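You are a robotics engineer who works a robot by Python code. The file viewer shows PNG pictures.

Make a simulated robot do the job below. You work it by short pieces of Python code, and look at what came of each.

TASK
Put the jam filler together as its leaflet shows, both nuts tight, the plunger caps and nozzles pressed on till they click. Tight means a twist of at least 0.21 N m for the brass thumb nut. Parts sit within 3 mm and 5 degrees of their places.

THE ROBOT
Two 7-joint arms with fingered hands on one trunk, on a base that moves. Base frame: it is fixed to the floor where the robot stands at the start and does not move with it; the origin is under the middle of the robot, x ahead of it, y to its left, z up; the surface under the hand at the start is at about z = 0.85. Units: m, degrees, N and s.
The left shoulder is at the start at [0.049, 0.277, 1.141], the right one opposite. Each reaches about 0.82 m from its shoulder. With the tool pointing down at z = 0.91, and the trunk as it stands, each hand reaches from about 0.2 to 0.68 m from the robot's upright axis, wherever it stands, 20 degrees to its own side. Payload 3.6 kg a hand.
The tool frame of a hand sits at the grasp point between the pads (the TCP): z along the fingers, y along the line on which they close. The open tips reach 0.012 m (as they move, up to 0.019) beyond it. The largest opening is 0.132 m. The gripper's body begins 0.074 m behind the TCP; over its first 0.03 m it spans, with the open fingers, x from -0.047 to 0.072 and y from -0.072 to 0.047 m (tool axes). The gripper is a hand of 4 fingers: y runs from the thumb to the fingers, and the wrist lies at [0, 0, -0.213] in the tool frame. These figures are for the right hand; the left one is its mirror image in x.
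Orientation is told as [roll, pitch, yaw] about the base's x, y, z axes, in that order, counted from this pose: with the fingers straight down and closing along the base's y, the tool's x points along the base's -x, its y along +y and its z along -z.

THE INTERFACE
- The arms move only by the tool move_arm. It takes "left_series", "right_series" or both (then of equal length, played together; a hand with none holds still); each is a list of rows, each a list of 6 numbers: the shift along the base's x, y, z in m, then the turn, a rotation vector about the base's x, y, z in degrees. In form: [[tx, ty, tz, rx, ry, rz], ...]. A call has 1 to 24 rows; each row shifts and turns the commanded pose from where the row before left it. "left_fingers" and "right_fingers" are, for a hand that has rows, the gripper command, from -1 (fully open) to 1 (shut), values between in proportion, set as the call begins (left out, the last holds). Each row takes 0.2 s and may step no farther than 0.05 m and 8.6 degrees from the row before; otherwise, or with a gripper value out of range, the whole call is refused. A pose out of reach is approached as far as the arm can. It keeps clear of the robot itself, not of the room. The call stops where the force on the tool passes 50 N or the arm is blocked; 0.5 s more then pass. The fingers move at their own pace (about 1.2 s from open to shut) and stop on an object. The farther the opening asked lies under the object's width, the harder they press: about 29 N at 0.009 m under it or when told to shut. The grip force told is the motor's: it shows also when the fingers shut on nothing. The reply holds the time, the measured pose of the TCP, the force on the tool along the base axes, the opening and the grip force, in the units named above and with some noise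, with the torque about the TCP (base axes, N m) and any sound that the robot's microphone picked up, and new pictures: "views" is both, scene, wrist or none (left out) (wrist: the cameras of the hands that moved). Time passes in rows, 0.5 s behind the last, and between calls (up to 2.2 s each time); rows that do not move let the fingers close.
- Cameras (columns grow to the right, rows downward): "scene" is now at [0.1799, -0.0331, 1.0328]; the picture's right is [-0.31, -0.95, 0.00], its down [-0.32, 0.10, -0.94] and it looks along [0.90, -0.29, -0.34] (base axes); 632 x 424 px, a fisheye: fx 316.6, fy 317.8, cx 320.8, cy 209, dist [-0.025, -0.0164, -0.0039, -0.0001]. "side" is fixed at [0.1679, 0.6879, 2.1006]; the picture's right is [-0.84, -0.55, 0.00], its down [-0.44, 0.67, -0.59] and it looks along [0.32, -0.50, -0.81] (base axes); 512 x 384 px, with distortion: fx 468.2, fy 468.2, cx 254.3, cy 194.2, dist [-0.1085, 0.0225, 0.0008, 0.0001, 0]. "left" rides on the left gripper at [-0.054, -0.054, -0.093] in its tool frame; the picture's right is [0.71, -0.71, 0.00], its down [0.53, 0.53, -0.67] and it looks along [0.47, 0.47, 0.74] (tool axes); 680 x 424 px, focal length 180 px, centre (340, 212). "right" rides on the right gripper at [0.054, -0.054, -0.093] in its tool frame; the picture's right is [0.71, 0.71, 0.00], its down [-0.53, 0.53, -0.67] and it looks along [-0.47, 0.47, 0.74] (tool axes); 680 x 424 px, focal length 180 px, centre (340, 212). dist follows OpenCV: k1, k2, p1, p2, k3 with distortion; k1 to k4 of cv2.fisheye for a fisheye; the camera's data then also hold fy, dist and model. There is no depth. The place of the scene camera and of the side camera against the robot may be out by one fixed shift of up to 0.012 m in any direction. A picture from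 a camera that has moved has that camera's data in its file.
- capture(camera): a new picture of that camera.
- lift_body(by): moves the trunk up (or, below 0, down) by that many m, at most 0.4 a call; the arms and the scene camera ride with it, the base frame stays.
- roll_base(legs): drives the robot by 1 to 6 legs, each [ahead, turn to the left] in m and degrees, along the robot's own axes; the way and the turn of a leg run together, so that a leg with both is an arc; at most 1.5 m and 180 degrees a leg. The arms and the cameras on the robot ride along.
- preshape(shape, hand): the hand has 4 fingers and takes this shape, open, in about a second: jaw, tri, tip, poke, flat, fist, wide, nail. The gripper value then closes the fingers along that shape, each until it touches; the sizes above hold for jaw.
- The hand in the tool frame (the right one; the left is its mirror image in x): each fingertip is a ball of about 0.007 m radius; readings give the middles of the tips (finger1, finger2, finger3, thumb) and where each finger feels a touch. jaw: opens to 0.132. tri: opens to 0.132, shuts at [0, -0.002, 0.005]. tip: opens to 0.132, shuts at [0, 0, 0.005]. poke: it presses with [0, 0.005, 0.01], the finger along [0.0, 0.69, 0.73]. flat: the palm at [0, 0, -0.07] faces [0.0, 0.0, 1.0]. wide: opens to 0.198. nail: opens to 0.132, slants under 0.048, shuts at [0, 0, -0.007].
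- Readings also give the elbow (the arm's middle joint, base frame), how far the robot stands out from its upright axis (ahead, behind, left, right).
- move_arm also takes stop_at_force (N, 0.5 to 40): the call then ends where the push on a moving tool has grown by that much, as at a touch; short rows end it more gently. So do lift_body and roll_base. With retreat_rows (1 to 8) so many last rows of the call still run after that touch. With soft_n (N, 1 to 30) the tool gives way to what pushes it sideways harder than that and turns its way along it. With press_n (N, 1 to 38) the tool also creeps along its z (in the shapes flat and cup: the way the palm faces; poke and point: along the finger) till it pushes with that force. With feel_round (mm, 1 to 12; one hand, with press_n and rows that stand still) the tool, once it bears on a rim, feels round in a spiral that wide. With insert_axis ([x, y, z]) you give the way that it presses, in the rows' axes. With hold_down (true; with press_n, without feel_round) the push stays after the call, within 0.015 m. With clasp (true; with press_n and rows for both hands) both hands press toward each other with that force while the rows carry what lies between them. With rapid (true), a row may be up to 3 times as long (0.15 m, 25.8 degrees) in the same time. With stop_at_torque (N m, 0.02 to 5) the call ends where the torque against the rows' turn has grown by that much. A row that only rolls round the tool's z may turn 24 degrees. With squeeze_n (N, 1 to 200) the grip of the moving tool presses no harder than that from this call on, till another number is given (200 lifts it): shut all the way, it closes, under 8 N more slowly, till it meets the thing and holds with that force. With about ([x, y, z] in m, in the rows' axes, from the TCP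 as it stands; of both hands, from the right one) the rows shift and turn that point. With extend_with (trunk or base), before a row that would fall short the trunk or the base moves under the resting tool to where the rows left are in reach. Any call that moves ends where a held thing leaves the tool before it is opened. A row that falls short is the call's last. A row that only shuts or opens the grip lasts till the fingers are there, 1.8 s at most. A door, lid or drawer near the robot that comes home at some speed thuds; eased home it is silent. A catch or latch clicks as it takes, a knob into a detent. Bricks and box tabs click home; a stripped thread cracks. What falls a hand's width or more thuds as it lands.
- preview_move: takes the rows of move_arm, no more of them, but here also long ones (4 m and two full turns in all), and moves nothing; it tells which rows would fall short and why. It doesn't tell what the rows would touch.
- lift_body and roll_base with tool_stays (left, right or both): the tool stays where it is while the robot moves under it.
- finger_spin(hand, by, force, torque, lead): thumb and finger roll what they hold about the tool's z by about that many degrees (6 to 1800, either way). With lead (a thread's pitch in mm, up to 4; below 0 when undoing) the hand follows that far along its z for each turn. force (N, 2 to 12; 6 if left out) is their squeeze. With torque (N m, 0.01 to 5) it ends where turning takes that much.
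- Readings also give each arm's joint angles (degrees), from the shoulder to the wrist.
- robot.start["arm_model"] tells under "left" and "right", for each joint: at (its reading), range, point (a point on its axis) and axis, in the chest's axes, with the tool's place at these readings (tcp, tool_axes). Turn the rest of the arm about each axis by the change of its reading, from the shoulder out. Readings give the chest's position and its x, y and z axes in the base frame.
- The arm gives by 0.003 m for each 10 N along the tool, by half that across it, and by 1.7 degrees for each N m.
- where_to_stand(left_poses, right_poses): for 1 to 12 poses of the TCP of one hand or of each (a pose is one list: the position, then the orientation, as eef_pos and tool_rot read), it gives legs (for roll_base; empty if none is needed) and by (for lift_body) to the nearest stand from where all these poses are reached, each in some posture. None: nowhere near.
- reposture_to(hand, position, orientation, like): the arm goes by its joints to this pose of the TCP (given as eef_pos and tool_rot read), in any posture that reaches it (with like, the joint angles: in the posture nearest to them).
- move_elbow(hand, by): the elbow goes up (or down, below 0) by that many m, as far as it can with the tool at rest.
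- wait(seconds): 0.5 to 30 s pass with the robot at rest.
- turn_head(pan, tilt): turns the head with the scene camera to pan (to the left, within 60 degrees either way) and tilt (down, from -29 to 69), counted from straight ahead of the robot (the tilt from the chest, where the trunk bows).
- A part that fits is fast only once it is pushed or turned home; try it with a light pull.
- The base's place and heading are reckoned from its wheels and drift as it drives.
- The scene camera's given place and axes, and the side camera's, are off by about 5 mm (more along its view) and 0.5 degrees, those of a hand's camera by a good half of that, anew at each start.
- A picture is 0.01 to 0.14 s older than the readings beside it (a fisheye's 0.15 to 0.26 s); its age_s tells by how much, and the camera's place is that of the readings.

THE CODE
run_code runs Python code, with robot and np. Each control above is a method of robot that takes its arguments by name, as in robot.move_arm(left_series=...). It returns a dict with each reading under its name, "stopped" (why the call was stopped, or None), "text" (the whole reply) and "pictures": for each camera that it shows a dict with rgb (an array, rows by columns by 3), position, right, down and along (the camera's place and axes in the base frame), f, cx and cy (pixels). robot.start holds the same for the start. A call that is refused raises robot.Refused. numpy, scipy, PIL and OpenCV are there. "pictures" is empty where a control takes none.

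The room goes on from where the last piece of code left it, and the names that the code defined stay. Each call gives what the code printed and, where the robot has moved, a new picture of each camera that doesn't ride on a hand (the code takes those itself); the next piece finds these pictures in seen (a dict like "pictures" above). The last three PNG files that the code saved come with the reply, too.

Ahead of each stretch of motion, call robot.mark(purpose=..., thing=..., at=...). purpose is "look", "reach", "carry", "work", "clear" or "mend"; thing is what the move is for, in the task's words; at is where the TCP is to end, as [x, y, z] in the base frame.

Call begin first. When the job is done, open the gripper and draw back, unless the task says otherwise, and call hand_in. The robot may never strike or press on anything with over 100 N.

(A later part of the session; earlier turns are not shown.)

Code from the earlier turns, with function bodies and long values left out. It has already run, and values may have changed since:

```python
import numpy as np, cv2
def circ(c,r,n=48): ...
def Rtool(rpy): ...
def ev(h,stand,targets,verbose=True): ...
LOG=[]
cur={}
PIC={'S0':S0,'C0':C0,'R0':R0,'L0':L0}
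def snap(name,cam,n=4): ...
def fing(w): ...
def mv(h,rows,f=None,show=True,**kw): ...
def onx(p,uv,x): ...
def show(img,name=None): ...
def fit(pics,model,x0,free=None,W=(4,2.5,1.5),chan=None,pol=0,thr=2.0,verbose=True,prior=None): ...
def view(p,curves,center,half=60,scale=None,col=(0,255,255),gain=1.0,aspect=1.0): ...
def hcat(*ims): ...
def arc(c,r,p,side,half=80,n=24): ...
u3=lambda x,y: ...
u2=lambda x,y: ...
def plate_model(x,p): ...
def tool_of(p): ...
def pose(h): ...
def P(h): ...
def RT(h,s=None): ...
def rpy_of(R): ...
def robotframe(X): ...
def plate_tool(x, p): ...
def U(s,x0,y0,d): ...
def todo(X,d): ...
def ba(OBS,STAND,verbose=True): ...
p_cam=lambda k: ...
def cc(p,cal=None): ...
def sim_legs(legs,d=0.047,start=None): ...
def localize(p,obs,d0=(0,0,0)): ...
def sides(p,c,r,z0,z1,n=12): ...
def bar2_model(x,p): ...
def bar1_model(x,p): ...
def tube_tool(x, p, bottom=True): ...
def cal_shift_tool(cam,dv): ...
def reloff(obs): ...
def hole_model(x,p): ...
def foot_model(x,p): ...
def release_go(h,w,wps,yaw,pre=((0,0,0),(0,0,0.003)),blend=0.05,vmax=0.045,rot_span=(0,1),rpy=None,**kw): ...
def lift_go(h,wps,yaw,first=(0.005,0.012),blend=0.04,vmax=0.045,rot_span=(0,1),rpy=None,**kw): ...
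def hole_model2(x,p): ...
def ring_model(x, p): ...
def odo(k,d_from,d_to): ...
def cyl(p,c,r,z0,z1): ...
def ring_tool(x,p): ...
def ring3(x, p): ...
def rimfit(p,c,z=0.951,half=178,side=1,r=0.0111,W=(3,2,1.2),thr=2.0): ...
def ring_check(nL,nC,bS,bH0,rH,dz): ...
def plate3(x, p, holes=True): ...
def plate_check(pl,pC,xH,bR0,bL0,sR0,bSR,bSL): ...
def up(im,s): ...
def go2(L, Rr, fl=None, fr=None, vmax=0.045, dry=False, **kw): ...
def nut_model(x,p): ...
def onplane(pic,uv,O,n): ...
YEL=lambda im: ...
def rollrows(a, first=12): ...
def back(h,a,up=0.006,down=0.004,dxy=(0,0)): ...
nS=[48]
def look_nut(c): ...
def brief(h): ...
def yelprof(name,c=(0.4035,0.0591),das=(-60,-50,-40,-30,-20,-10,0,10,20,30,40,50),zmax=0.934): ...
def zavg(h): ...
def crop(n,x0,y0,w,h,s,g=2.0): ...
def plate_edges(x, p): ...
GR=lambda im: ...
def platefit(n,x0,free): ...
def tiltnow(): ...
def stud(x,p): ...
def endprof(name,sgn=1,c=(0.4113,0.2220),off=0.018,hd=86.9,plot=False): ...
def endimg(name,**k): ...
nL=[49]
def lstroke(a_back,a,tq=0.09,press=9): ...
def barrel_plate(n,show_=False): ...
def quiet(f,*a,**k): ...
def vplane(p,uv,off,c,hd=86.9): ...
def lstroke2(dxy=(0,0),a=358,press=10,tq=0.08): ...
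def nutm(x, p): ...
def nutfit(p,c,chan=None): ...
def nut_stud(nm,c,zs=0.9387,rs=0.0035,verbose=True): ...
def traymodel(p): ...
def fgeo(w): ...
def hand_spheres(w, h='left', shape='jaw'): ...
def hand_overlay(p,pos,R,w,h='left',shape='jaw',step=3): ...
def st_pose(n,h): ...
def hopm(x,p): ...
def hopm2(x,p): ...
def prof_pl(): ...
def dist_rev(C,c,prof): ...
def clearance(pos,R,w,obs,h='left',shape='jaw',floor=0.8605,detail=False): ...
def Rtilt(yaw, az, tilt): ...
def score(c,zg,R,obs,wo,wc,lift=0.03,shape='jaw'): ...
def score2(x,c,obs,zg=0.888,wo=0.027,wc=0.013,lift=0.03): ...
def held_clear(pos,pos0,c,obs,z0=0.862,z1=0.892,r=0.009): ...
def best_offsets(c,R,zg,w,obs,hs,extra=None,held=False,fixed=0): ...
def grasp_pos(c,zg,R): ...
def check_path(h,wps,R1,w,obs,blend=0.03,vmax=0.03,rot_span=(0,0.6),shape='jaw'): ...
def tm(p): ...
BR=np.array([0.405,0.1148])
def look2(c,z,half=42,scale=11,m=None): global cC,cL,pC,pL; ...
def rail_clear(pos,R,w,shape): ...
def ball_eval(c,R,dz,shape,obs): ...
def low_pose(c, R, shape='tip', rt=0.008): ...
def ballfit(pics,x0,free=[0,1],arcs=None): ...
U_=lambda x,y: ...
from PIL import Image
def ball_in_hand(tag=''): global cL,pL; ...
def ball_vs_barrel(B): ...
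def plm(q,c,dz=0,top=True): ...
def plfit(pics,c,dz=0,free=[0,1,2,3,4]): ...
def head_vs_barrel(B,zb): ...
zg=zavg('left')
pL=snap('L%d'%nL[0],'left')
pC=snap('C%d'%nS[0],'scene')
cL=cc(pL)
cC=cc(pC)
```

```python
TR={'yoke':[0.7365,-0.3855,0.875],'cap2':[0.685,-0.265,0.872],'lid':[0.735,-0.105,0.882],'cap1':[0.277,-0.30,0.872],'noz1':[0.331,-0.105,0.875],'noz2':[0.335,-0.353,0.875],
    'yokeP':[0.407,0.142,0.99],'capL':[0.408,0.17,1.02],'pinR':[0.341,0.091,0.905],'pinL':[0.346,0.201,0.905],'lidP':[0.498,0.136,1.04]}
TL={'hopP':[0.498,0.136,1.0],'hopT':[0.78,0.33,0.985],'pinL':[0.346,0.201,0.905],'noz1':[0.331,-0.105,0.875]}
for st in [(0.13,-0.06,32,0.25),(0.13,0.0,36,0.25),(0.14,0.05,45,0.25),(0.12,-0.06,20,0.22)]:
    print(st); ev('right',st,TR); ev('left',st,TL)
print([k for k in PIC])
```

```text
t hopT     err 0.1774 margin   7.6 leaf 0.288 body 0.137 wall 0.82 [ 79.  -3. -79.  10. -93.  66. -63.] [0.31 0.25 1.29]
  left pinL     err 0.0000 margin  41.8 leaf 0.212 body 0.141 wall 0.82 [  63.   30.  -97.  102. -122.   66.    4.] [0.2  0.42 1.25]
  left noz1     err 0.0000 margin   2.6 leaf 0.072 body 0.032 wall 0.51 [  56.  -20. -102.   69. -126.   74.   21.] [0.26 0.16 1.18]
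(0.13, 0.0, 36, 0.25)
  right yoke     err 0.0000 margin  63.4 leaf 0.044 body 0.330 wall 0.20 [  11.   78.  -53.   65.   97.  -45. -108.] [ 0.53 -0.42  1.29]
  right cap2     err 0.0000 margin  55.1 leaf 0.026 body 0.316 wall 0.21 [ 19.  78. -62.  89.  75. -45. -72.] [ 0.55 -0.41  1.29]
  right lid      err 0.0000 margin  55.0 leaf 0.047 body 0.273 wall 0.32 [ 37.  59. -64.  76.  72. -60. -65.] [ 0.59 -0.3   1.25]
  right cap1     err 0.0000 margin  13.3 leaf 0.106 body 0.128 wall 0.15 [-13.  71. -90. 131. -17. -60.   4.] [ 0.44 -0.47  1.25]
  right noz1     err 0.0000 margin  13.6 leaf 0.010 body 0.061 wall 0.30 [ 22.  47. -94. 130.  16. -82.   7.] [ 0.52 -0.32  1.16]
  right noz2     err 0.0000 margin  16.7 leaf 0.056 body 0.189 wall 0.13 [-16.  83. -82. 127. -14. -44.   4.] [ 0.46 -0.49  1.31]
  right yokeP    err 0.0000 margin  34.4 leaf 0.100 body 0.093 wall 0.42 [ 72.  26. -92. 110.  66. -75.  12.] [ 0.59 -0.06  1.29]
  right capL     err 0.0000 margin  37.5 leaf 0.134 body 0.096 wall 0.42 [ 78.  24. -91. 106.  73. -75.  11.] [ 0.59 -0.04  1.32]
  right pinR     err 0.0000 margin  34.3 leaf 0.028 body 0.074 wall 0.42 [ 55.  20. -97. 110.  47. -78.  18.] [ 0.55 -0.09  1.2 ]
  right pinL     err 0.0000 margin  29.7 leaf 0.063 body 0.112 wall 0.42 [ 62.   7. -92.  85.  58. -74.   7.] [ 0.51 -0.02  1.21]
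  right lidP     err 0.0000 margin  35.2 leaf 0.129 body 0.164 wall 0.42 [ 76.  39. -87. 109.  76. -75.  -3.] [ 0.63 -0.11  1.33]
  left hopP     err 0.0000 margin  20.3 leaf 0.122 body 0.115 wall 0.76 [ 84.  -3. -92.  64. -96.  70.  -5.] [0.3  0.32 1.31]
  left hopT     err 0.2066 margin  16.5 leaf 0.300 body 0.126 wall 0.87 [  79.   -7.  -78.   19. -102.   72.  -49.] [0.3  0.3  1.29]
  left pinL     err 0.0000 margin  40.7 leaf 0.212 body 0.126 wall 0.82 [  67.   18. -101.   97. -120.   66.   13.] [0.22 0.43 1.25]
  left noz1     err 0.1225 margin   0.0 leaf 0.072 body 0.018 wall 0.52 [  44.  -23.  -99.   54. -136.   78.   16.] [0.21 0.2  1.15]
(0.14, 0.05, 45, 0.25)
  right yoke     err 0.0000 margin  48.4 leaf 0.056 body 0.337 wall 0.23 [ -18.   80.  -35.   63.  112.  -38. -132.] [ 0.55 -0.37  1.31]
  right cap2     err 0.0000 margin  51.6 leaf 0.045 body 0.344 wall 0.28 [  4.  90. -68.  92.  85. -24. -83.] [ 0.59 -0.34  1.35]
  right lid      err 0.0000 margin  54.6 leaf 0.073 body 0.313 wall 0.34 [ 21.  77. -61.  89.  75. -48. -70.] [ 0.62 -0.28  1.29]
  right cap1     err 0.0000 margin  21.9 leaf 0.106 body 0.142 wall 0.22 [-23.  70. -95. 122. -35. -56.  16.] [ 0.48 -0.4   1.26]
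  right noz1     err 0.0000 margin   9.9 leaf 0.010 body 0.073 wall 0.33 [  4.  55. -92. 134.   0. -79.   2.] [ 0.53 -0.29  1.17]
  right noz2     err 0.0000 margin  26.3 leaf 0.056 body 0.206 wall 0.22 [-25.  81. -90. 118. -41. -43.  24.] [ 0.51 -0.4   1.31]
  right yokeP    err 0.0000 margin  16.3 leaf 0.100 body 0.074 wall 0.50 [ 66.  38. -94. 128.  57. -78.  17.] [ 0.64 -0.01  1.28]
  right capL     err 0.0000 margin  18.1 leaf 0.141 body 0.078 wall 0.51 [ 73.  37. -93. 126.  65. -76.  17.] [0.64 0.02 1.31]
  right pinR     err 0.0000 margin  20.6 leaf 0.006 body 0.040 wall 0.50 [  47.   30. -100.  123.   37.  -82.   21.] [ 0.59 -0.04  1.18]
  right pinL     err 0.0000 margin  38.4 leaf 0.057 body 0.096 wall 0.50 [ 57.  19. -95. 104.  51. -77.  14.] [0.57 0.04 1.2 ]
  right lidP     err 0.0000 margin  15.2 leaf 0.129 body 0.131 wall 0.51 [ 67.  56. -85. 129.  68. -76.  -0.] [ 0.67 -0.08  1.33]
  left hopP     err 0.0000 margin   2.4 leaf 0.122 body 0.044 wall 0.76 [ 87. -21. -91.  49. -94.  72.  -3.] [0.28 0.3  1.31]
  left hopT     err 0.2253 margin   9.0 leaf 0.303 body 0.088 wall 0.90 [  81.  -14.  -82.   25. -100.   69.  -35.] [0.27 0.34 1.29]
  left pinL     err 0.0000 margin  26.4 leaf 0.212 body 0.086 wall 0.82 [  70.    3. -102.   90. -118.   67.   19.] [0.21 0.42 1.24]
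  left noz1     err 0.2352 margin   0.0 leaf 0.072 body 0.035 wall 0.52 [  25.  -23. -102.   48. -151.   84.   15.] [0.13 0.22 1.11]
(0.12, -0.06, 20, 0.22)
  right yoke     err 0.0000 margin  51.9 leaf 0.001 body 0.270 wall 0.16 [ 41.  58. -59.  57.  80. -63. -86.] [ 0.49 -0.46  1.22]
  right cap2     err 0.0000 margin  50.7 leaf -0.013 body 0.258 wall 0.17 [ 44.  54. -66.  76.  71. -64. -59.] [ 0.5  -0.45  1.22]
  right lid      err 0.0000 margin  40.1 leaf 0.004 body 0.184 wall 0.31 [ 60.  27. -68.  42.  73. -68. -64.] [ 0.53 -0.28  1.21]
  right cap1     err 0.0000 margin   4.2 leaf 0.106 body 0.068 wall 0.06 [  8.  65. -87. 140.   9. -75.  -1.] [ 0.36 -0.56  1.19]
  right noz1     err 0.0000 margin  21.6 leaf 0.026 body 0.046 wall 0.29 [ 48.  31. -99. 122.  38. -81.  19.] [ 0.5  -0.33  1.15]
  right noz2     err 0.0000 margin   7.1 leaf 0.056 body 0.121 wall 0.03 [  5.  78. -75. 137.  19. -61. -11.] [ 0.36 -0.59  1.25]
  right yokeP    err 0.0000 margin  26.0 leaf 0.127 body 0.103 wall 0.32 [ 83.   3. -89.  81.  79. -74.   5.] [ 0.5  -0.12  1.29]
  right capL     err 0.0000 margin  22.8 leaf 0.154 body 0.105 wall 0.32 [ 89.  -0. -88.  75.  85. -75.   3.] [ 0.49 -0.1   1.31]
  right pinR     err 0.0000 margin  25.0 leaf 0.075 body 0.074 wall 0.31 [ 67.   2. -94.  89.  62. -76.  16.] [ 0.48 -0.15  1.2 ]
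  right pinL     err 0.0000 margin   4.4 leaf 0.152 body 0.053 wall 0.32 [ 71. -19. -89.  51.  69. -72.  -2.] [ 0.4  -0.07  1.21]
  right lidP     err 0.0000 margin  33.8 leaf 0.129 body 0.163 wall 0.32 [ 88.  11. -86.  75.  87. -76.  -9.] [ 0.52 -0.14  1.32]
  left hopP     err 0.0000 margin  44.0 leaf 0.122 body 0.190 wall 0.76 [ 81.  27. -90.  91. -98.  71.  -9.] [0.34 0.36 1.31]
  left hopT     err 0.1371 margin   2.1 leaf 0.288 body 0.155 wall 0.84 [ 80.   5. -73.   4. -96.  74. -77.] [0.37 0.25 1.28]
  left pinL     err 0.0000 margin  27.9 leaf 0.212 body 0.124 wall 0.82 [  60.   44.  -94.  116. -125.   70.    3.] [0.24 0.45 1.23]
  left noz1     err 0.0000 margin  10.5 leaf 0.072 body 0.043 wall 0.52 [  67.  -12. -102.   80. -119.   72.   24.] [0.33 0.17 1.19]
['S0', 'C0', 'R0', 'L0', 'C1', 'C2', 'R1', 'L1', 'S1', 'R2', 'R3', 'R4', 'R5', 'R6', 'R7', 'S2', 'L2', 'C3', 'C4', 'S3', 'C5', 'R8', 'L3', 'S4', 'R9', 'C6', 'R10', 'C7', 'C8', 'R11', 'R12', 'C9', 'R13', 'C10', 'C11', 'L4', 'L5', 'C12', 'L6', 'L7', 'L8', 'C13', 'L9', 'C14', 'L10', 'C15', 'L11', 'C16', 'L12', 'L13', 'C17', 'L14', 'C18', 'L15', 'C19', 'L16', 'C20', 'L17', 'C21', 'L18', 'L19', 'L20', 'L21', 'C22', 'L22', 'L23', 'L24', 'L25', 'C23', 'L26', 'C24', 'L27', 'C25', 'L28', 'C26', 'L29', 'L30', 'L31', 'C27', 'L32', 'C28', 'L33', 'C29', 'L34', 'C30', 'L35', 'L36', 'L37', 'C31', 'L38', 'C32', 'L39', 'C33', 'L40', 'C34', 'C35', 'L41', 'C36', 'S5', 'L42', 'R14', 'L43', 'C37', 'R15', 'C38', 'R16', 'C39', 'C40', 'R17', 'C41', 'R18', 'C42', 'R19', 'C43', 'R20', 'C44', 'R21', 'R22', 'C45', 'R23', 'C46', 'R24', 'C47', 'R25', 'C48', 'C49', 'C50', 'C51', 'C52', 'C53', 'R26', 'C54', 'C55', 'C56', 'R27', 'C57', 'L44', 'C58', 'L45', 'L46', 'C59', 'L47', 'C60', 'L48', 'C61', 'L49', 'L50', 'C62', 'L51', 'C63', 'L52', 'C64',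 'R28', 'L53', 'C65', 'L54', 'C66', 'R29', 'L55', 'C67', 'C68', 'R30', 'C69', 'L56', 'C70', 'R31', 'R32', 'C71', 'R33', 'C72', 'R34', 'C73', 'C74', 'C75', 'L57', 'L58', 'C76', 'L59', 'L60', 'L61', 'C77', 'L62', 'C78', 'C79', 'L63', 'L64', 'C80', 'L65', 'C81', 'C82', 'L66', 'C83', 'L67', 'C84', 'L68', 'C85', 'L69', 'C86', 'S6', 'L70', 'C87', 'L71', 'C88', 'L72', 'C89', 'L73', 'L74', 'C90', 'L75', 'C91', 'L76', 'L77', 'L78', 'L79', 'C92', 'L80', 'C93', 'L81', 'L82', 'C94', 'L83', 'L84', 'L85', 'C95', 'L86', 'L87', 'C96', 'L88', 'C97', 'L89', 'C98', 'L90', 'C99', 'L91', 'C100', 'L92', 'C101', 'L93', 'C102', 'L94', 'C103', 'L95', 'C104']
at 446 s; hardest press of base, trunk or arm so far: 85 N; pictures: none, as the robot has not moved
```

```python
res=[]
for x_ in (0.10,0.125):
  for y_ in (-0.06,-0.03,0.0,0.03,0.06):
    for hd in (26,30,34,38,42):
        st=(x_,y_,hd,0.25)
        a=ev('right',st,TR,False); b=ev('left',st,{'hopP':TL['hopP']},False)
        res.append((x_,y_,hd,a[:,0].max(),b[0,0],a[:,1].min(),b[0,1],a[:3,2].min(),a[3:,2].min(),a[:,3].min(),b[0,3],a[:,4].min()))
res=np.array(res); ok=res[(res[:,3]<0.001)&(res[:,4]<0.001)]
print('x y hd errR errL mgR mgL leafFar leafNear bodyR bodyL wall')
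for r in ok: print(np.round(r,3).tolist())
pR=snap('R35','right')
Image.fromarray((255*(pR['rgb']/255.)**(1/1.5)).astype(np.uint8)).resize((1360,848),Image.LANCZOS).save('a.png')
im=(255*(PIC['C86']['rgb']/255.)**(1/1.5)).astype(np.uint8)[0:215,300:520]
Image.fromarray(im).resize((220*6,215*6),Image.LANCZOS).save('b.png')
```

```text
x y hd errR errL mgR mgL leafFar leafNear bodyR bodyL wall
[0.1, -0.06, 26.0, 0.0, 0.0, 10.296, 37.905, -0.004, 0.044, 0.064, 0.171, 0.054]
[0.1, -0.06, 30.0, 0.0, 0.0, 10.168, 32.175, 0.003, 0.031, 0.061, 0.161, 0.067]
[0.1, -0.06, 34.0, 0.0, 0.0, 10.224, 26.197, 0.011, 0.019, 0.058, 0.152, 0.082]
[0.1, -0.06, 38.0, 0.0, 0.0, 10.566, 19.83, 0.02, 0.008, 0.056, 0.133, 0.1]
[0.1, -0.06, 42.0, 0.0, 0.0, 11.189, 12.767, 0.029, -0.0, 0.055, 0.104, 0.119]
[0.1, -0.03, 26.0, 0.0, 0.0, 10.735, 33.769, -0.005, 0.051, 0.061, 0.164, 0.074]
[0.1, -0.03, 30.0, 0.0, 0.0, 10.73, 28.123, 0.002, 0.039, 0.058, 0.155, 0.088]
[0.1, -0.03, 34.0, 0.0, 0.0, 11.031, 22.218, 0.01, 0.027, 0.057, 0.137, 0.104]
[0.1, -0.03, 38.0, 0.0, 0.0, 11.635, 15.902, 0.019, 0.016, 0.059, 0.115, 0.122]
[0.1, -0.03, 42.0, 0.0, 0.0, 12.534, 8.833, 0.03, 0.007, 0.061, 0.084, 0.142]
[0.1, 0.0, 26.0, 0.0, 0.0, 11.731, 29.373, -0.006, 0.056, 0.061, 0.154, 0.097]
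[0.1, 0.0, 30.0, 0.0, 0.0, 11.944, 23.767, 0.002, 0.051, 0.061, 0.138, 0.111]
[0.1, 0.0, 34.0, 0.0, 0.0, 12.48, 17.876, 0.01, 0.039, 0.062, 0.118, 0.128]
[0.1, 0.0, 38.0, 0.0, 0.0, 13.333, 11.52, 0.02, 0.028, 0.064, 0.094, 0.147]
[0.1, 0.0, 42.0, 0.0, 0.0, 12.247, 4.252, 0.03, 0.019, 0.067, 0.063, 0.167]
[0.1, 0.03, 26.0, 0.0, 0.0, 13.367, 24.701, -0.008, 0.056, 0.065, 0.136, 0.122]
[0.1, 0.03, 30.0, 0.0, 0.0, 13.788, 19.078, 0.0, 0.046, 0.066, 0.119, 0.137]
[0.1, 0.03, 34.0, 0.0, 0.0, 12.805, 13.117, 0.009, 0.037, 0.069, 0.098, 0.155]
[0.1, 0.03, 38.0, 0.0, 0.0, 11.652, 6.571, 0.019, 0.03, 0.072, 0.071, 0.173]
[0.1, 0.06, 26.0, 0.0, 0.0, 13.902, 19.71, -0.008, 0.051, 0.072, 0.119, 0.15]
[0.1, 0.06, 30.0, 0.0, 0.0, 12.52, 13.984, -0.0, 0.041, 0.074, 0.099, 0.165]
[0.1, 0.06, 34.0, 0.0, 0.0, 11.376, 7.813, 0.009, 0.032, 0.068, 0.075, 0.182]
[0.1, 0.06, 38.0, 0.0, 0.0, 10.485, 0.772, 0.02, 0.025, 0.062, 0.045, 0.2]
[0.125, -0.06, 26.0, 0.0, 0.0, 8.708, 41.15, 0.005, 0.024, 0.055, 0.178, 0.053]
[0.125, -0.06, 30.0, 0.0, 0.0, 10.122, 35.881, 0.012, 0.012, 0.053, 0.168, 0.066]
[0.125, -0.06, 34.0, 0.0, 0.0, 10.453, 30.485, 0.02, -0.001, 0.053, 0.158, 0.081]
[0.125, -0.06, 38.0, 0.0, 0.0, 11.053, 24.908, 0.029, -0.01, 0.052, 0.142, 0.098]
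[0.125, -0.06, 42.0, 0.0, 0.0, 11.914, 19.066, 0.038, -0.019, 0.052, 0.123, 0.117]
[0.125, -0.03, 26.0, 0.0, 0.0, 10.383, 36.919, 0.003, 0.032, 0.055, 0.163, 0.072]
[0.125, -0.03, 30.0, 0.0, 0.0, 10.664, 31.764, 0.01, 0.019, 0.053, 0.152, 0.086]
[0.125, -0.03, 34.0, 0.0, 0.0, 11.239, 26.481, 0.019, 0.008, 0.053, 0.14, 0.102]
[0.125, -0.03, 38.0, 0.0, 0.0, 12.098, 21.018, 0.028, -0.004, 0.055, 0.124, 0.12]
[0.125, -0.03, 42.0, 0.0, 0.0, 13.232, 15.287, 0.038, -0.013, 0.058, 0.105, 0.139]
[0.125, 0.0, 26.0, 0.0, 0.0, 11.363, 32.473, 0.001, 0.043, 0.055, 0.147, 0.094]
[0.125, 0.0, 30.0, 0.0, 0.0, 11.86, 27.402, 0.009, 0.031, 0.056, 0.136, 0.109]
[0.125, 0.0, 34.0, 0.0, 0.0, 12.667, 22.197, 0.019, 0.019, 0.06, 0.122, 0.126]
[0.125, 0.0, 38.0, 0.0, 0.0, 13.064, 16.802, 0.029, 0.008, 0.062, 0.106, 0.144]
[0.125, 0.0, 42.0, 0.0, 0.0, 12.099, 11.124, 0.037, -0.0, 0.063, 0.086, 0.164]
[0.125, 0.03, 26.0, 0.0, 0.0, 12.987, 27.812, 0.001, 0.042, 0.061, 0.131, 0.12]
[0.125, 0.03, 30.0, 0.0, 0.0, 13.269, 22.788, 0.009, 0.033, 0.063, 0.12, 0.135]
[0.125, 0.03, 34.0, 0.0, 0.0, 12.148, 17.617, 0.019, 0.026, 0.065, 0.105, 0.152]
[0.125, 0.03, 38.0, 0.0, 0.0, 11.242, 12.233, 0.029, 0.021, 0.062, 0.087, 0.17]
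[0.125, 0.03, 42.0, 0.0, 0.0, 10.56, 6.523, 0.036, 0.015, 0.058, 0.066, 0.19]
[0.125, 0.06, 26.0, 0.0, 0.0, 12.685, 22.919, -0.001, 0.036, 0.062, 0.117, 0.147]
[0.125, 0.06, 30.0, 0.0, 0.0, 11.569, 17.894, 0.008, 0.027, 0.059, 0.102, 0.163]
[0.125, 0.06, 34.0, 0.0, 0.0, 10.686, 12.694, 0.019, 0.019, 0.055, 0.086, 0.179]
[0.125, 0.06, 38.0, 0.0, 0.0, 10.045, 7.236, 0.028, 0.014, 0.05, 0.067, 0.198]
[0.125, 0.06, 42.0, 0.0, 0.0, 9.655, 1.361, 0.035, 0.01, 0.045, 0.042, 0.217]
at 446 s; hardest press of base, trunk or arm so far: 85 N; pictures: a.png, b.png
```

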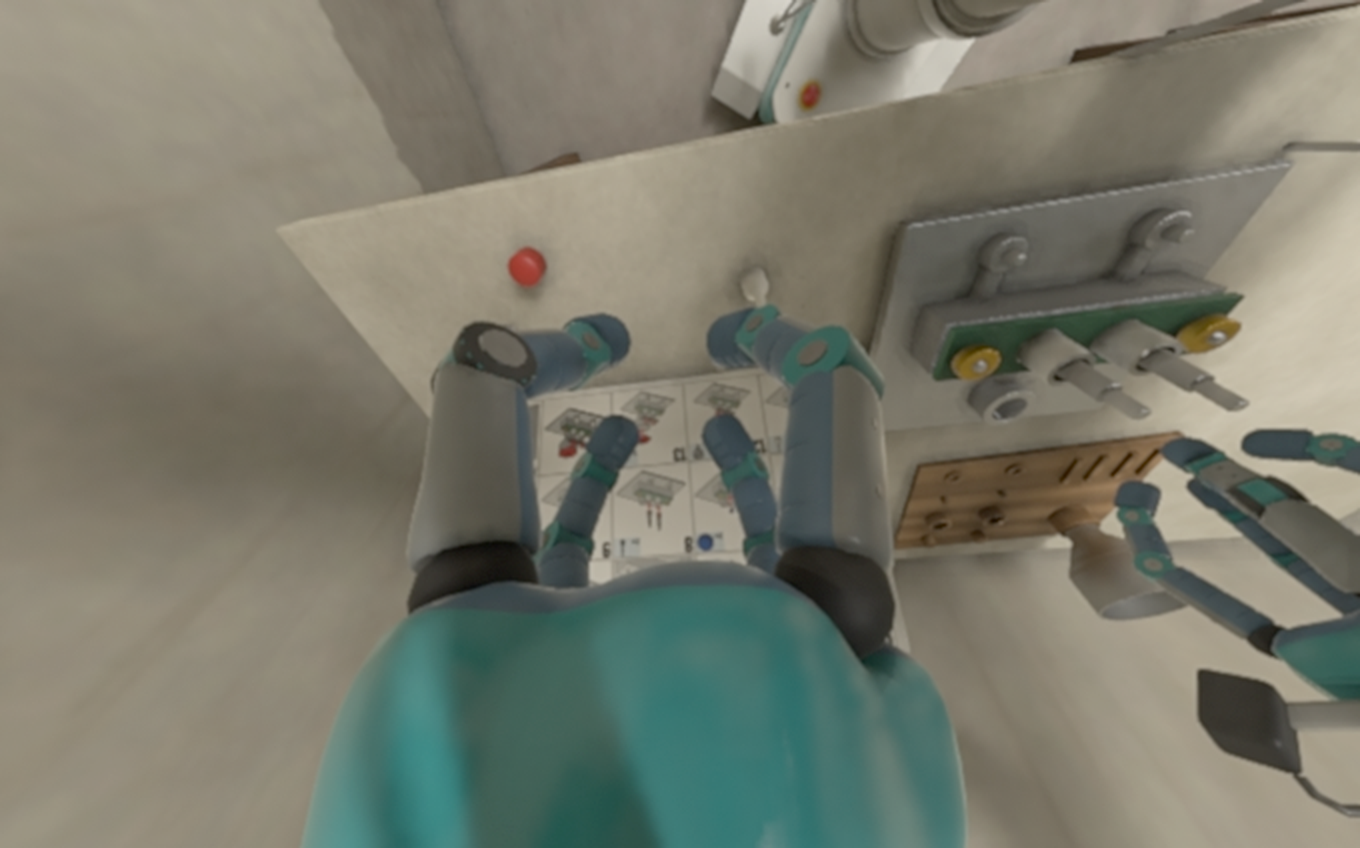

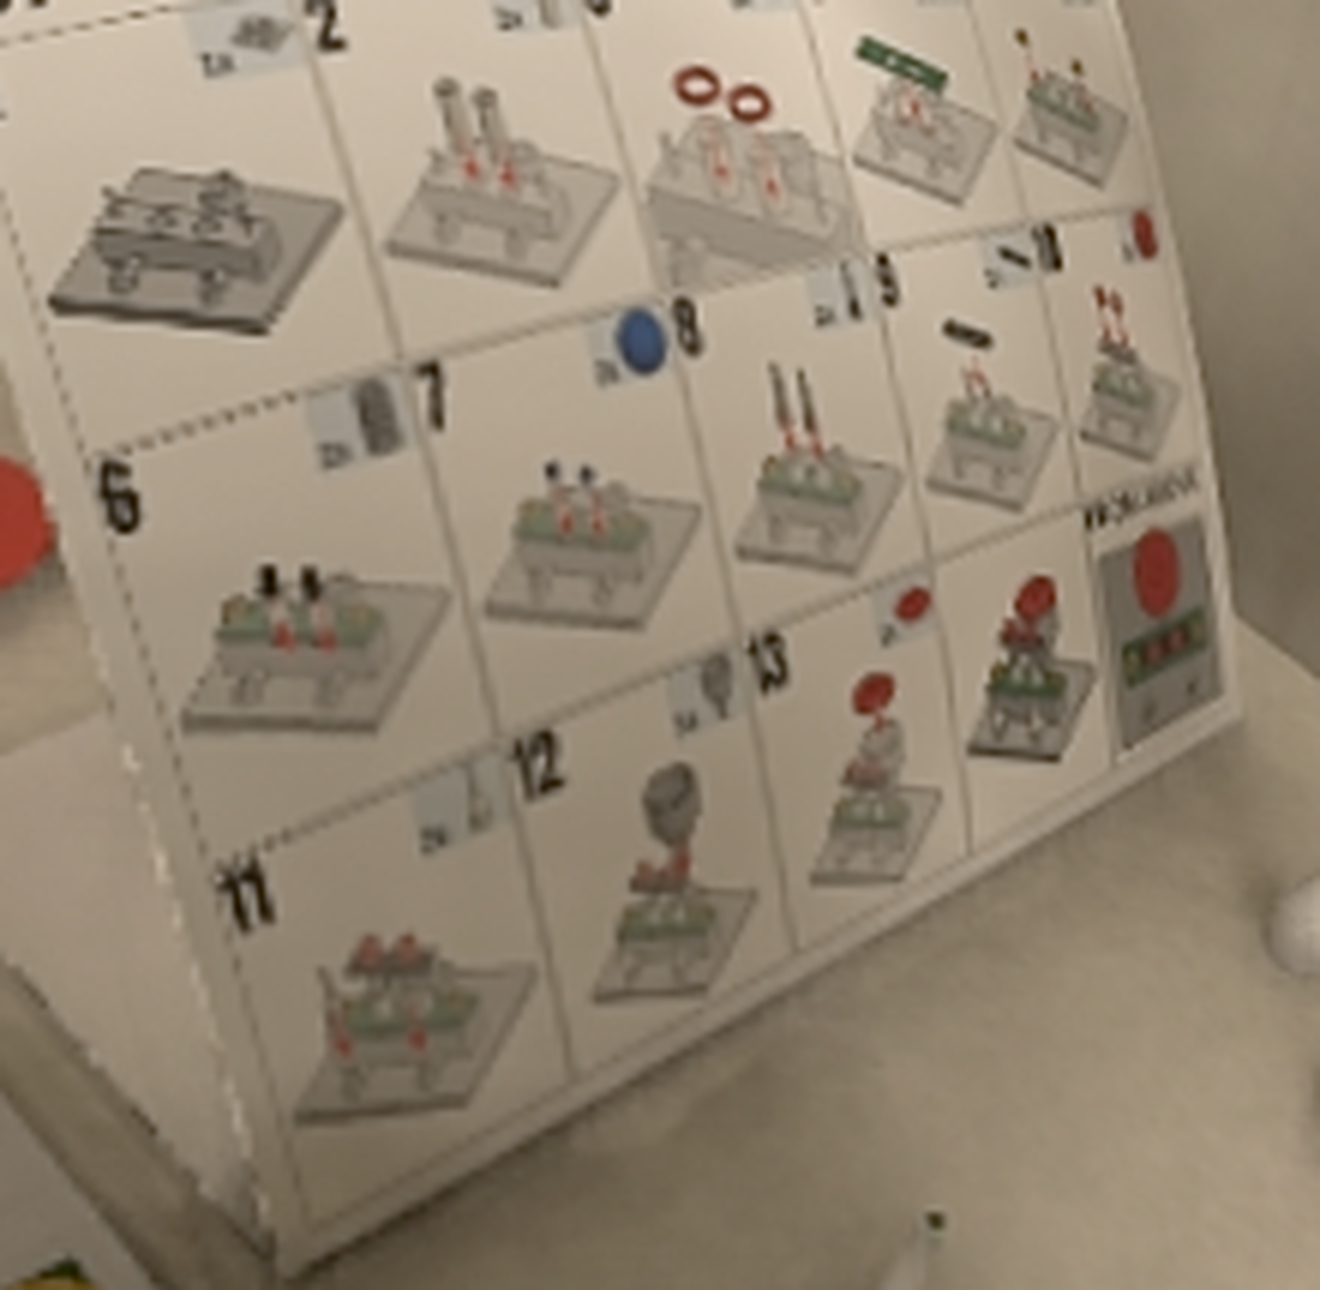

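```python
c_=[(k,np.round(p['along'],2),np.round(p['position'],2),p['state']['robot x, y, heading']) for k,p in PIC.items() if p['cam'] in('left','right') and p['along'][0]<-0.3]
for r in c_: print(r)
ks=[r[0] for r in c_]
sel=[ks[0],ks[len(ks)//3],ks[2*len(ks)//3],ks[-1]]; print(sel)
ims=[(255*(PIC[k]['rgb'][::-1,::-1]/255.)**(1/1.5)).astype(np.uint8) for k in sel]
Image.fromarray(np.vstack([np.hstack(ims[:2]),np.hstack(ims[2:])])).resize((1800,1122),Image.LANCZOS).save('a.png')
print([ (l['clock'],l['robot x, y, heading']) for i,l in enumerate(LOG) if i==0 or np.abs(np.array(l['robot x, y, heading'])-LOG[i-1]['robot x, y, heading']).max()>0.5])
```

```text
('L0', array([-0.47,  0.47, -0.74]), array([0.49, 0.3 , 1.23]), [0.0023, -0.0017, -0.1])
('L1', array([-0.65,  0.15, -0.74]), array([0.4 , 0.43, 1.48]), [0.1391, -0.0847, 31.9])
('L2', array([-0.65,  0.15, -0.74]), array([0.4 , 0.43, 1.48]), [0.139, -0.0847, 31.8])
('R17', array([-0.67,  0.  , -0.74]), array([0.48, 0.06, 1.07]), [0.1333, 0.242, -36.5])
('R18', array([-0.67,  0.  , -0.74]), array([0.48, 0.06, 1.03]), [0.1333, 0.242, -36.5])
('R22', array([-0.67, -0.01, -0.74]), array([0.48, 0.06, 1.05]), [0.1333, 0.242, -36.5])
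('R23', array([-0.67, -0.01, -0.74]), array([0.48, 0.06, 1.05]), [0.1333, 0.242, -36.5])
('R24', array([-0.67, -0.01, -0.74]), array([0.48, 0.06, 1.04]), [0.1333, 0.242, -36.5])
('R25', array([-0.57, -0.35, -0.75]), array([0.47, 0.1 , 1.04]), [0.1333, 0.242, -36.5])
('R26', array([-0.56, -0.36, -0.75]), array([0.47, 0.1 , 1.04]), [0.1333, 0.242, -36.5])
('R28', array([-0.67, -0.05, -0.74]), array([0.48, 0.04, 1.15]), [0.1333, 0.242, -36.5])
('R29', array([-0.67, -0.05, -0.74]), array([0.48, 0.04, 1.15]), [0.1333, 0.242, -36.5])
('R30', array([-0.67, -0.04, -0.74]), array([0.48, 0.06, 1.05]), [0.1333, 0.242, -36.5])
('R31', array([-0.59, -0.31, -0.75]), array([0.47, 0.09, 1.04]), [0.1333, 0.242, -36.5])
('R32', array([-0.59, -0.31, -0.75]), array([0.47, 0.09, 1.04]), [0.1333, 0.242, -36.5])
('R33', array([-0.59, -0.31, -0.75]), array([0.47, 0.1 , 1.05]), [0.1333, 0.242, -36.5])
['L0', 'R22', 'R28', 'R33']
[(3.6, [0.0023, -0.0017, -0.1]), (9.4, [0.139, -0.0847, 31.8]), (33.4, [0.1354, -0.046, 85.0]), (41.1, [0.1842, 0.2631, -23.3]), (43.2, [0.1489, 0.2791, -23.7]), (56.3, [0.0233, 0.353, -54.4]), (58.7, [0.1333, 0.242, -36.5])]
at 446 s; hardest press of base, trunk or arm so far: 85 N; pictures: a.png
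```

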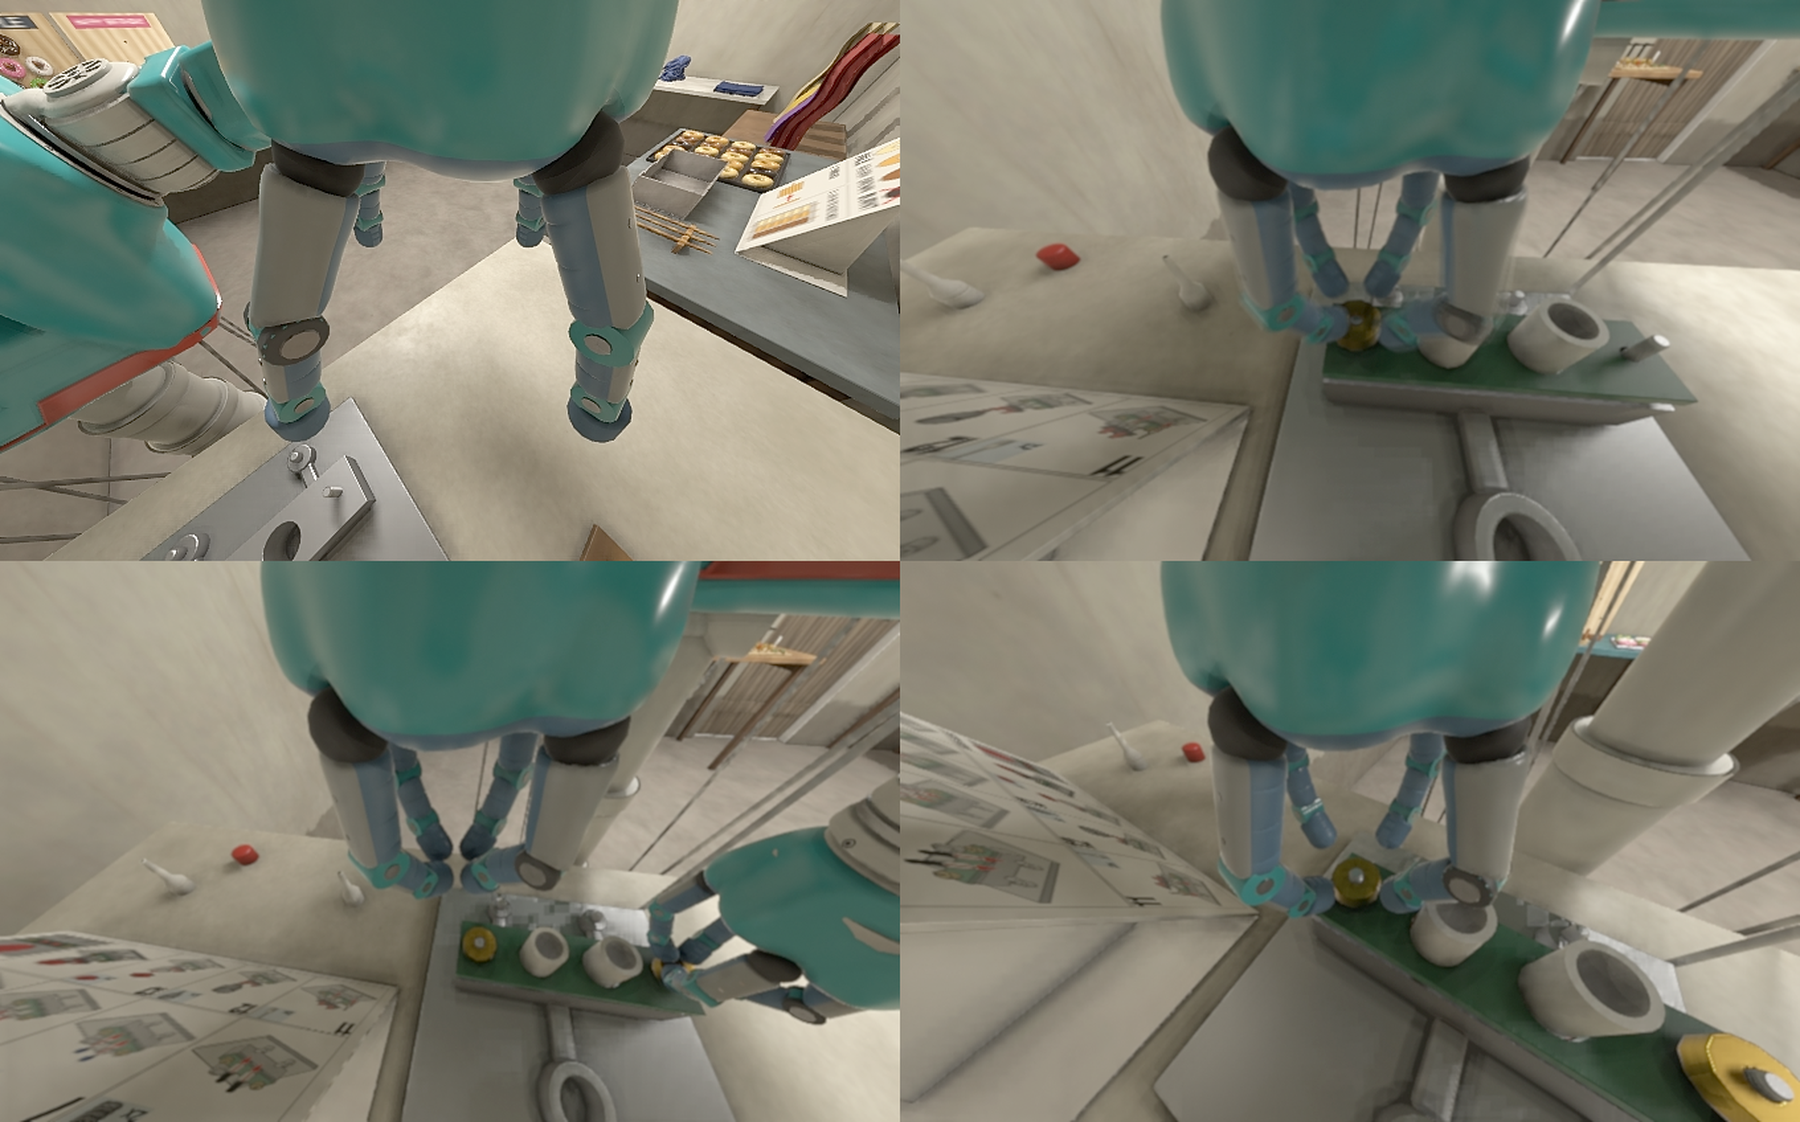

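```python
print(fgeo(0.1),fgeo(0.126))
H0=np.array([0.779,0.329]); R1=Rtool([0,0,-48])
wps=[[0.70,0.29,1.05],[H0[0],H0[1],1.04],[H0[0],H0[1],1.017]]
rows=check_path('left',wps,R1,0.128,['hop'],blend=0.03,vmax=0.042)
print(robot.preview_move(left_series=rows+[[0,0,-0.04,0,0,0]])['text'])
print(clearance(np.r_[H0,0.975],R1,0.126,['hop'],detail=True))
```

```text
[ 0.0642 -0.015   0.0616 -0.0415  0.0588 -0.0167  0.063  -0.0429] [ 0.0734 -0.019   0.0633 -0.045   0.0675 -0.0179  0.0642 -0.0464]
rows 13 min clearance 15.9 [np.float64(172.9), np.float64(173.0), np.float64(173.1), np.float64(173.2), np.float64(173.4), np.float64(173.6), np.float64(173.7), np.float64(173.9), np.float64(158.9), np.float64(140.1), np.float64(121.7), np.float64(103.6), np.float64(86.3), np.float64(70.1), np.float64(55.7), np.float64(44.8), np.float64(39.2), np.float64(38.9), np.float64(37.6), np.float64(36.4), np.float64(34.1), np.float64(31.8), np.float64(26.7), np.float64(25.4), np.float64(20.9), np.float64(15.9)]
every row is in reach
left fingertips at the last pose, as now bent (base frame): [[0.796, 0.31, 0.973], [0.798, 0.346, 0.972], [0.762, 0.348, 0.973], [0.761, 0.312, 0.973]]
{'hop': (6.6, 'th')}
at 446 s; hardest press of base, trunk or arm so far: 85 N; pictures: scene, side
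```

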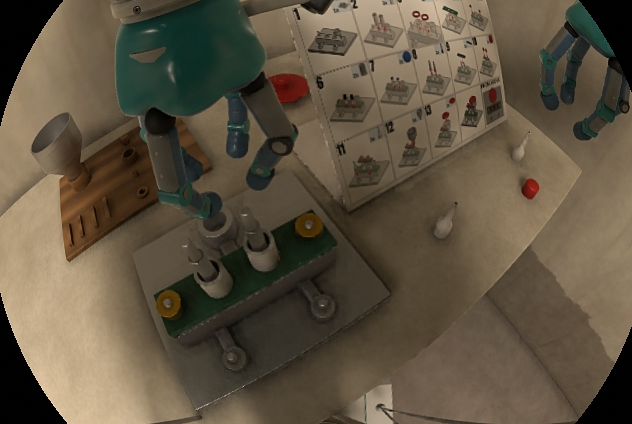

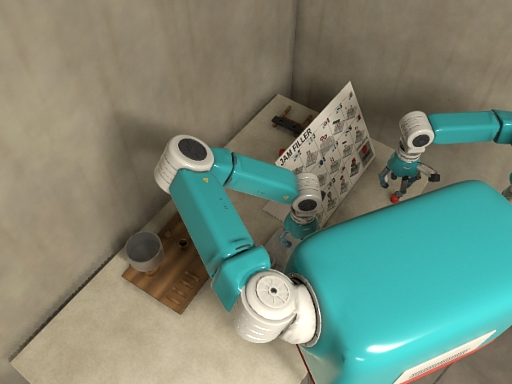

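```python
robot.mark(purpose='reach',thing='hopper',at=[H0[0],H0[1],0.978])
mv('left',rows,f=fing(0.128),show=False); brief('left')
def hopm(q,c,zt=0.996,r=0.05):
    c=np.array(c)+([0.003,-0.002] if q['cam']=='scene' else [0,0])
    return [circ([c[0],c[1],zt],r,80),circ([c[0],c[1],zt],r-0.003,80)]+sides(q,c,r,zt-0.046,zt-0.002,8)
look2(H0,0.97,half=130,scale=3,m=lambda q:hopm(q,H0))
```

```text
t 449.1 stop None pos [0.7785, 0.3304, 1.0183] rot [0.2, 0.0, -48.1] F [0.0, -1.0, 0.4] M [0.01, -0.05, 0.03] w 0.129 elbow [0.6306, 0.5108, 1.4016] q7 -79.4 touch None None
view origin 211 33 scale 3
view origin 0 9 scale 3
at 449 s; hardest press of base, trunk or arm so far: 85 N; pictures: scene, side, v180.png
```

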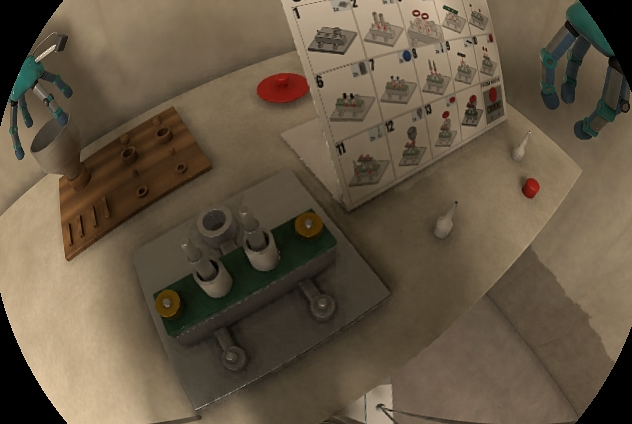

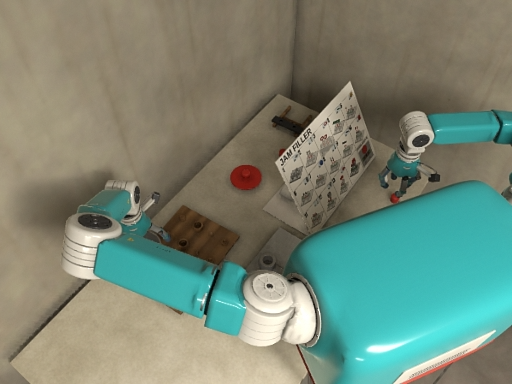

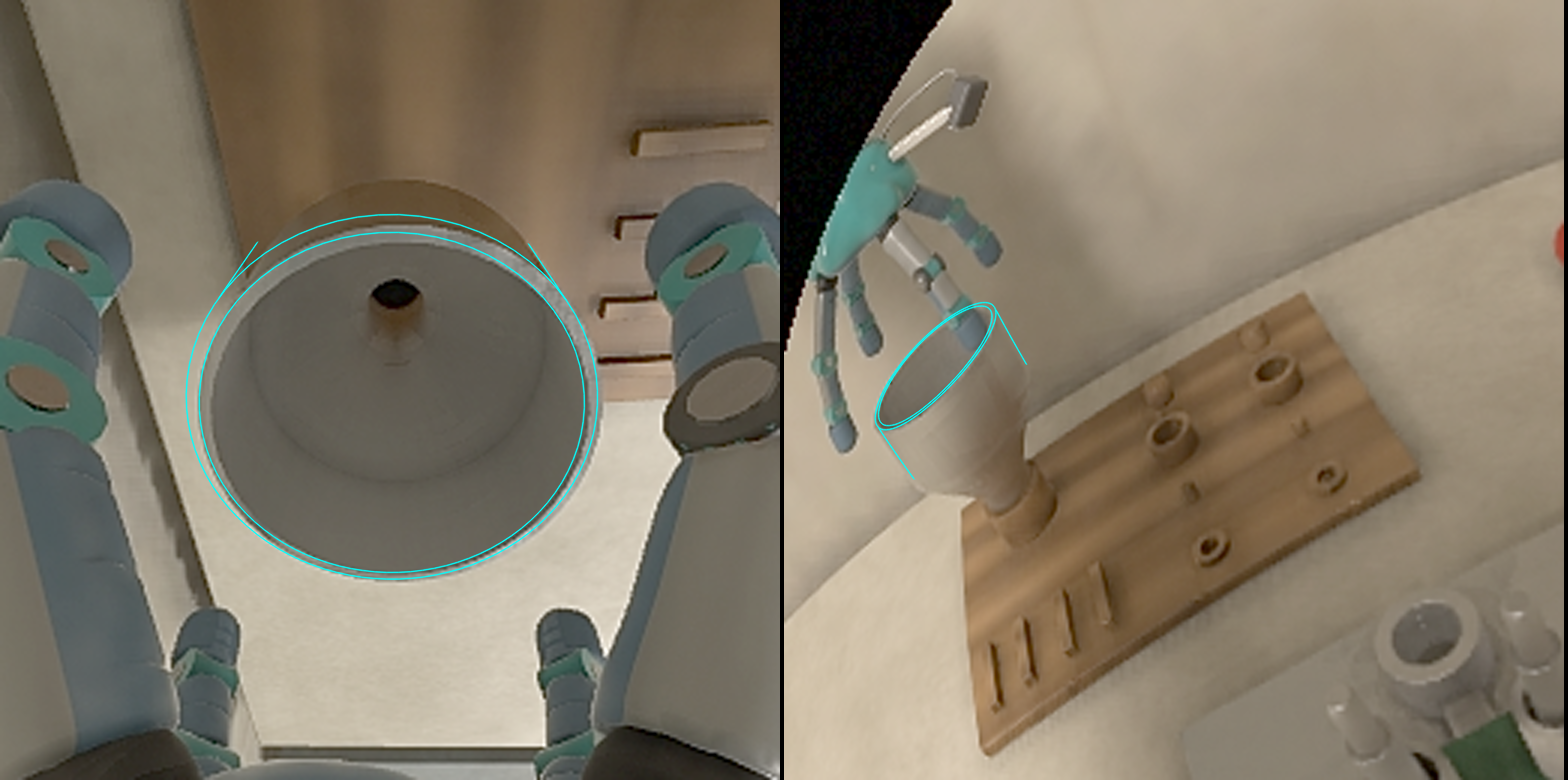

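```python
def hm2(x,q):
    c=x[:2]+([0.003,-0.002] if q['cam']=='scene' else [0,0])
    if q['cam']=='scene': return [arc([c[0],c[1],x[2]],x[3],q,-1,80,30)]+sides(q,c,x[3],x[2]-0.044,x[2]-0.004,8)
    return [circ([c[0],c[1],x[2]],x[3],80),circ([c[0],c[1],x[2]],x[4],80),arc([c[0],c[1],x[5]],x[3],q,1,45,20)]
xh=fit([cL,cC],hm2,[0.7775,0.3305,0.996,0.0495,0.0465,0.948],W=(3,2,1.2))
show(hcat(*[view(q,hm2(xh,q),[xh[0],xh[1],0.97],half=90,scale=5,gain=1.8) for q in (cL,cC)]))
p,R=tool_of(pL); print(p,xh[:2]-p[:2])
```

```text
fit [0.7771 0.3312 0.9948 0.0501 0.047  0.9475] n 227 mad 0.16
view origin 253 75 scale 5
view origin 0 52 scale 5
[0.7795 0.3306 1.0186] [-0.0025  0.0006]
at 449 s; hardest press of base, trunk or arm so far: 85 N; pictures: v181.png
```

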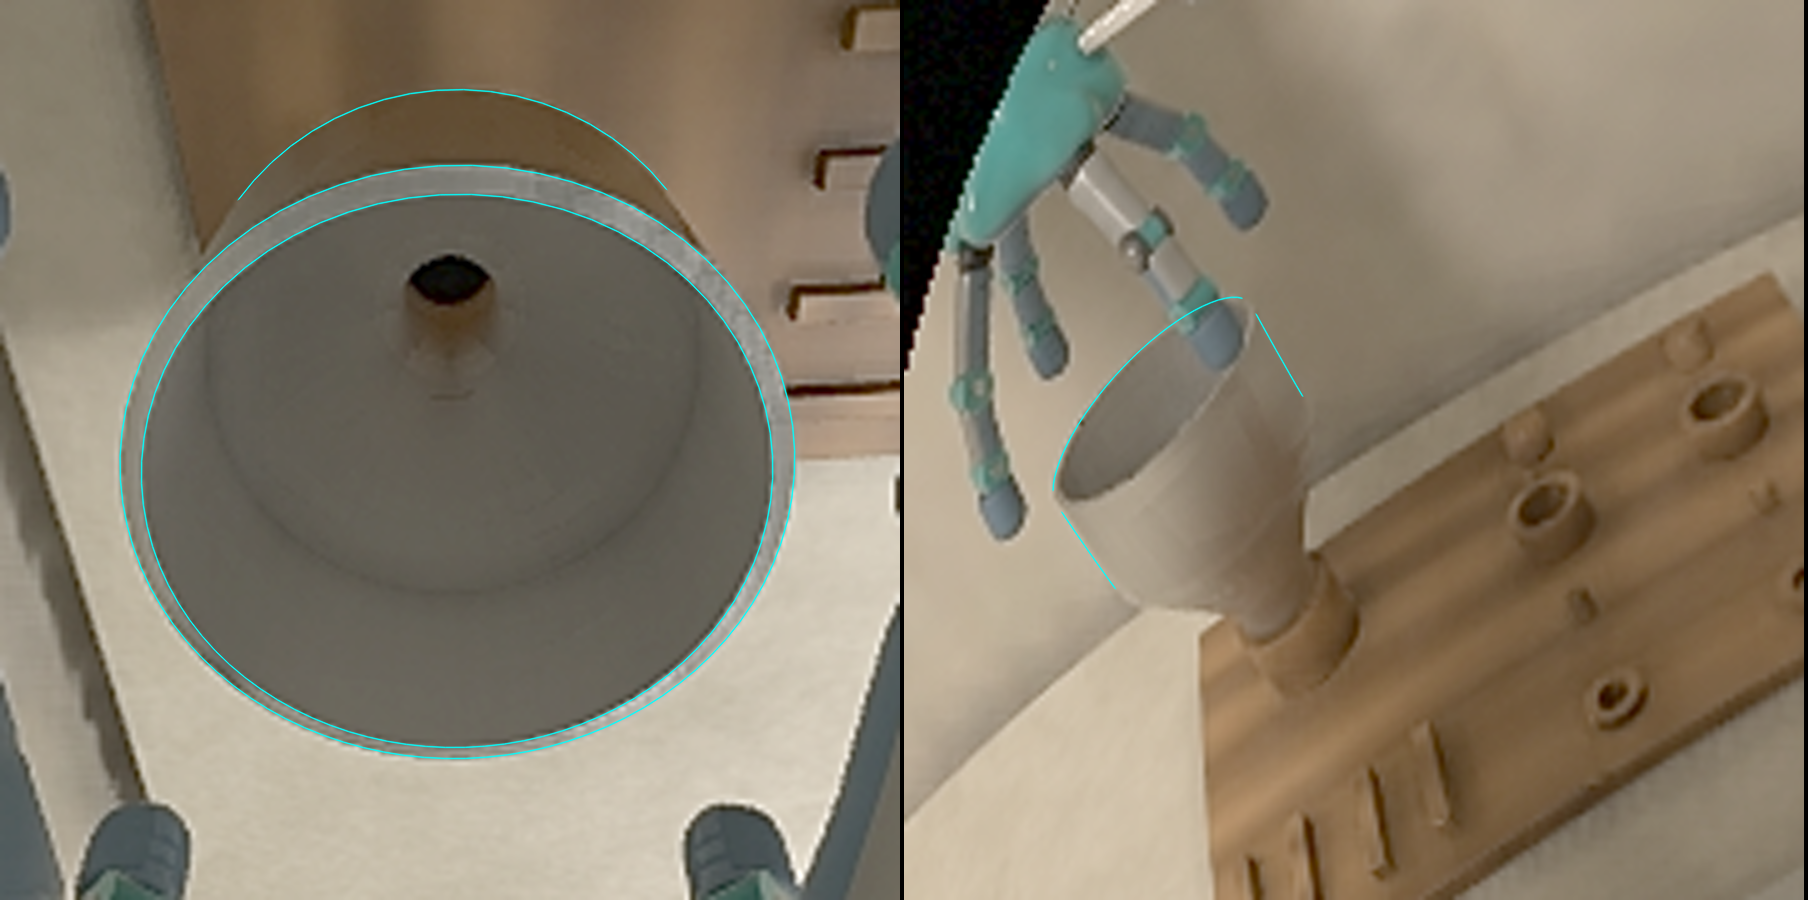

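```python
mv('left',[[-0.002,0.0005,-0.016],[-0.0004,0,-0.016],[0,0,-0.011]],show=False); brief('left')
mv('left',[[0,0,0]]*3,f=1.0,show=False,squeeze_n=14); brief('left'); print(cur['left_fingertips'],cur['left_grip_force'])
zgH=zavg('left')
look2(H0,0.97,half=130,scale=3)
```

```text
t 450.1 stop None pos [0.7769, 0.3292, 0.9748] rot [0.3, 0.0, -47.9] F [1.1, 1.2, 0.0] M [0.03, 0.03, -0.01] w 0.129 elbow [0.6345, 0.5009, 1.3768] q7 -79.7 touch None None
t 452.4 stop None pos [0.7769, 0.3291, 0.975] rot [0.3, 0.0, -47.9] F [0.8, 0.6, -0.4] M [0.0, 0.01, 0.01] w 0.0942 elbow [0.6345, 0.5009, 1.3768] q7 -79.6 touch [[-0.0489, -0.0006, 0.0048], [-0.0008, 0.0497, 0.0049], [0.0511, 0.0002, 0.005], [-0.0013, -0.0514, 0.005]] None
[[-0.0534, 0.0007, 0.0054], [-0.0002, 0.0529, 0.0048], [0.0548, -0.0001, 0.0053], [-0.0006, -0.0534, 0.0045]] 14.2
view origin 206 63 scale 3
view origin 0 9 scale 3
at 452 s; hardest press of base, trunk or arm so far: 85 N; pictures: scene, side, v182.png
```

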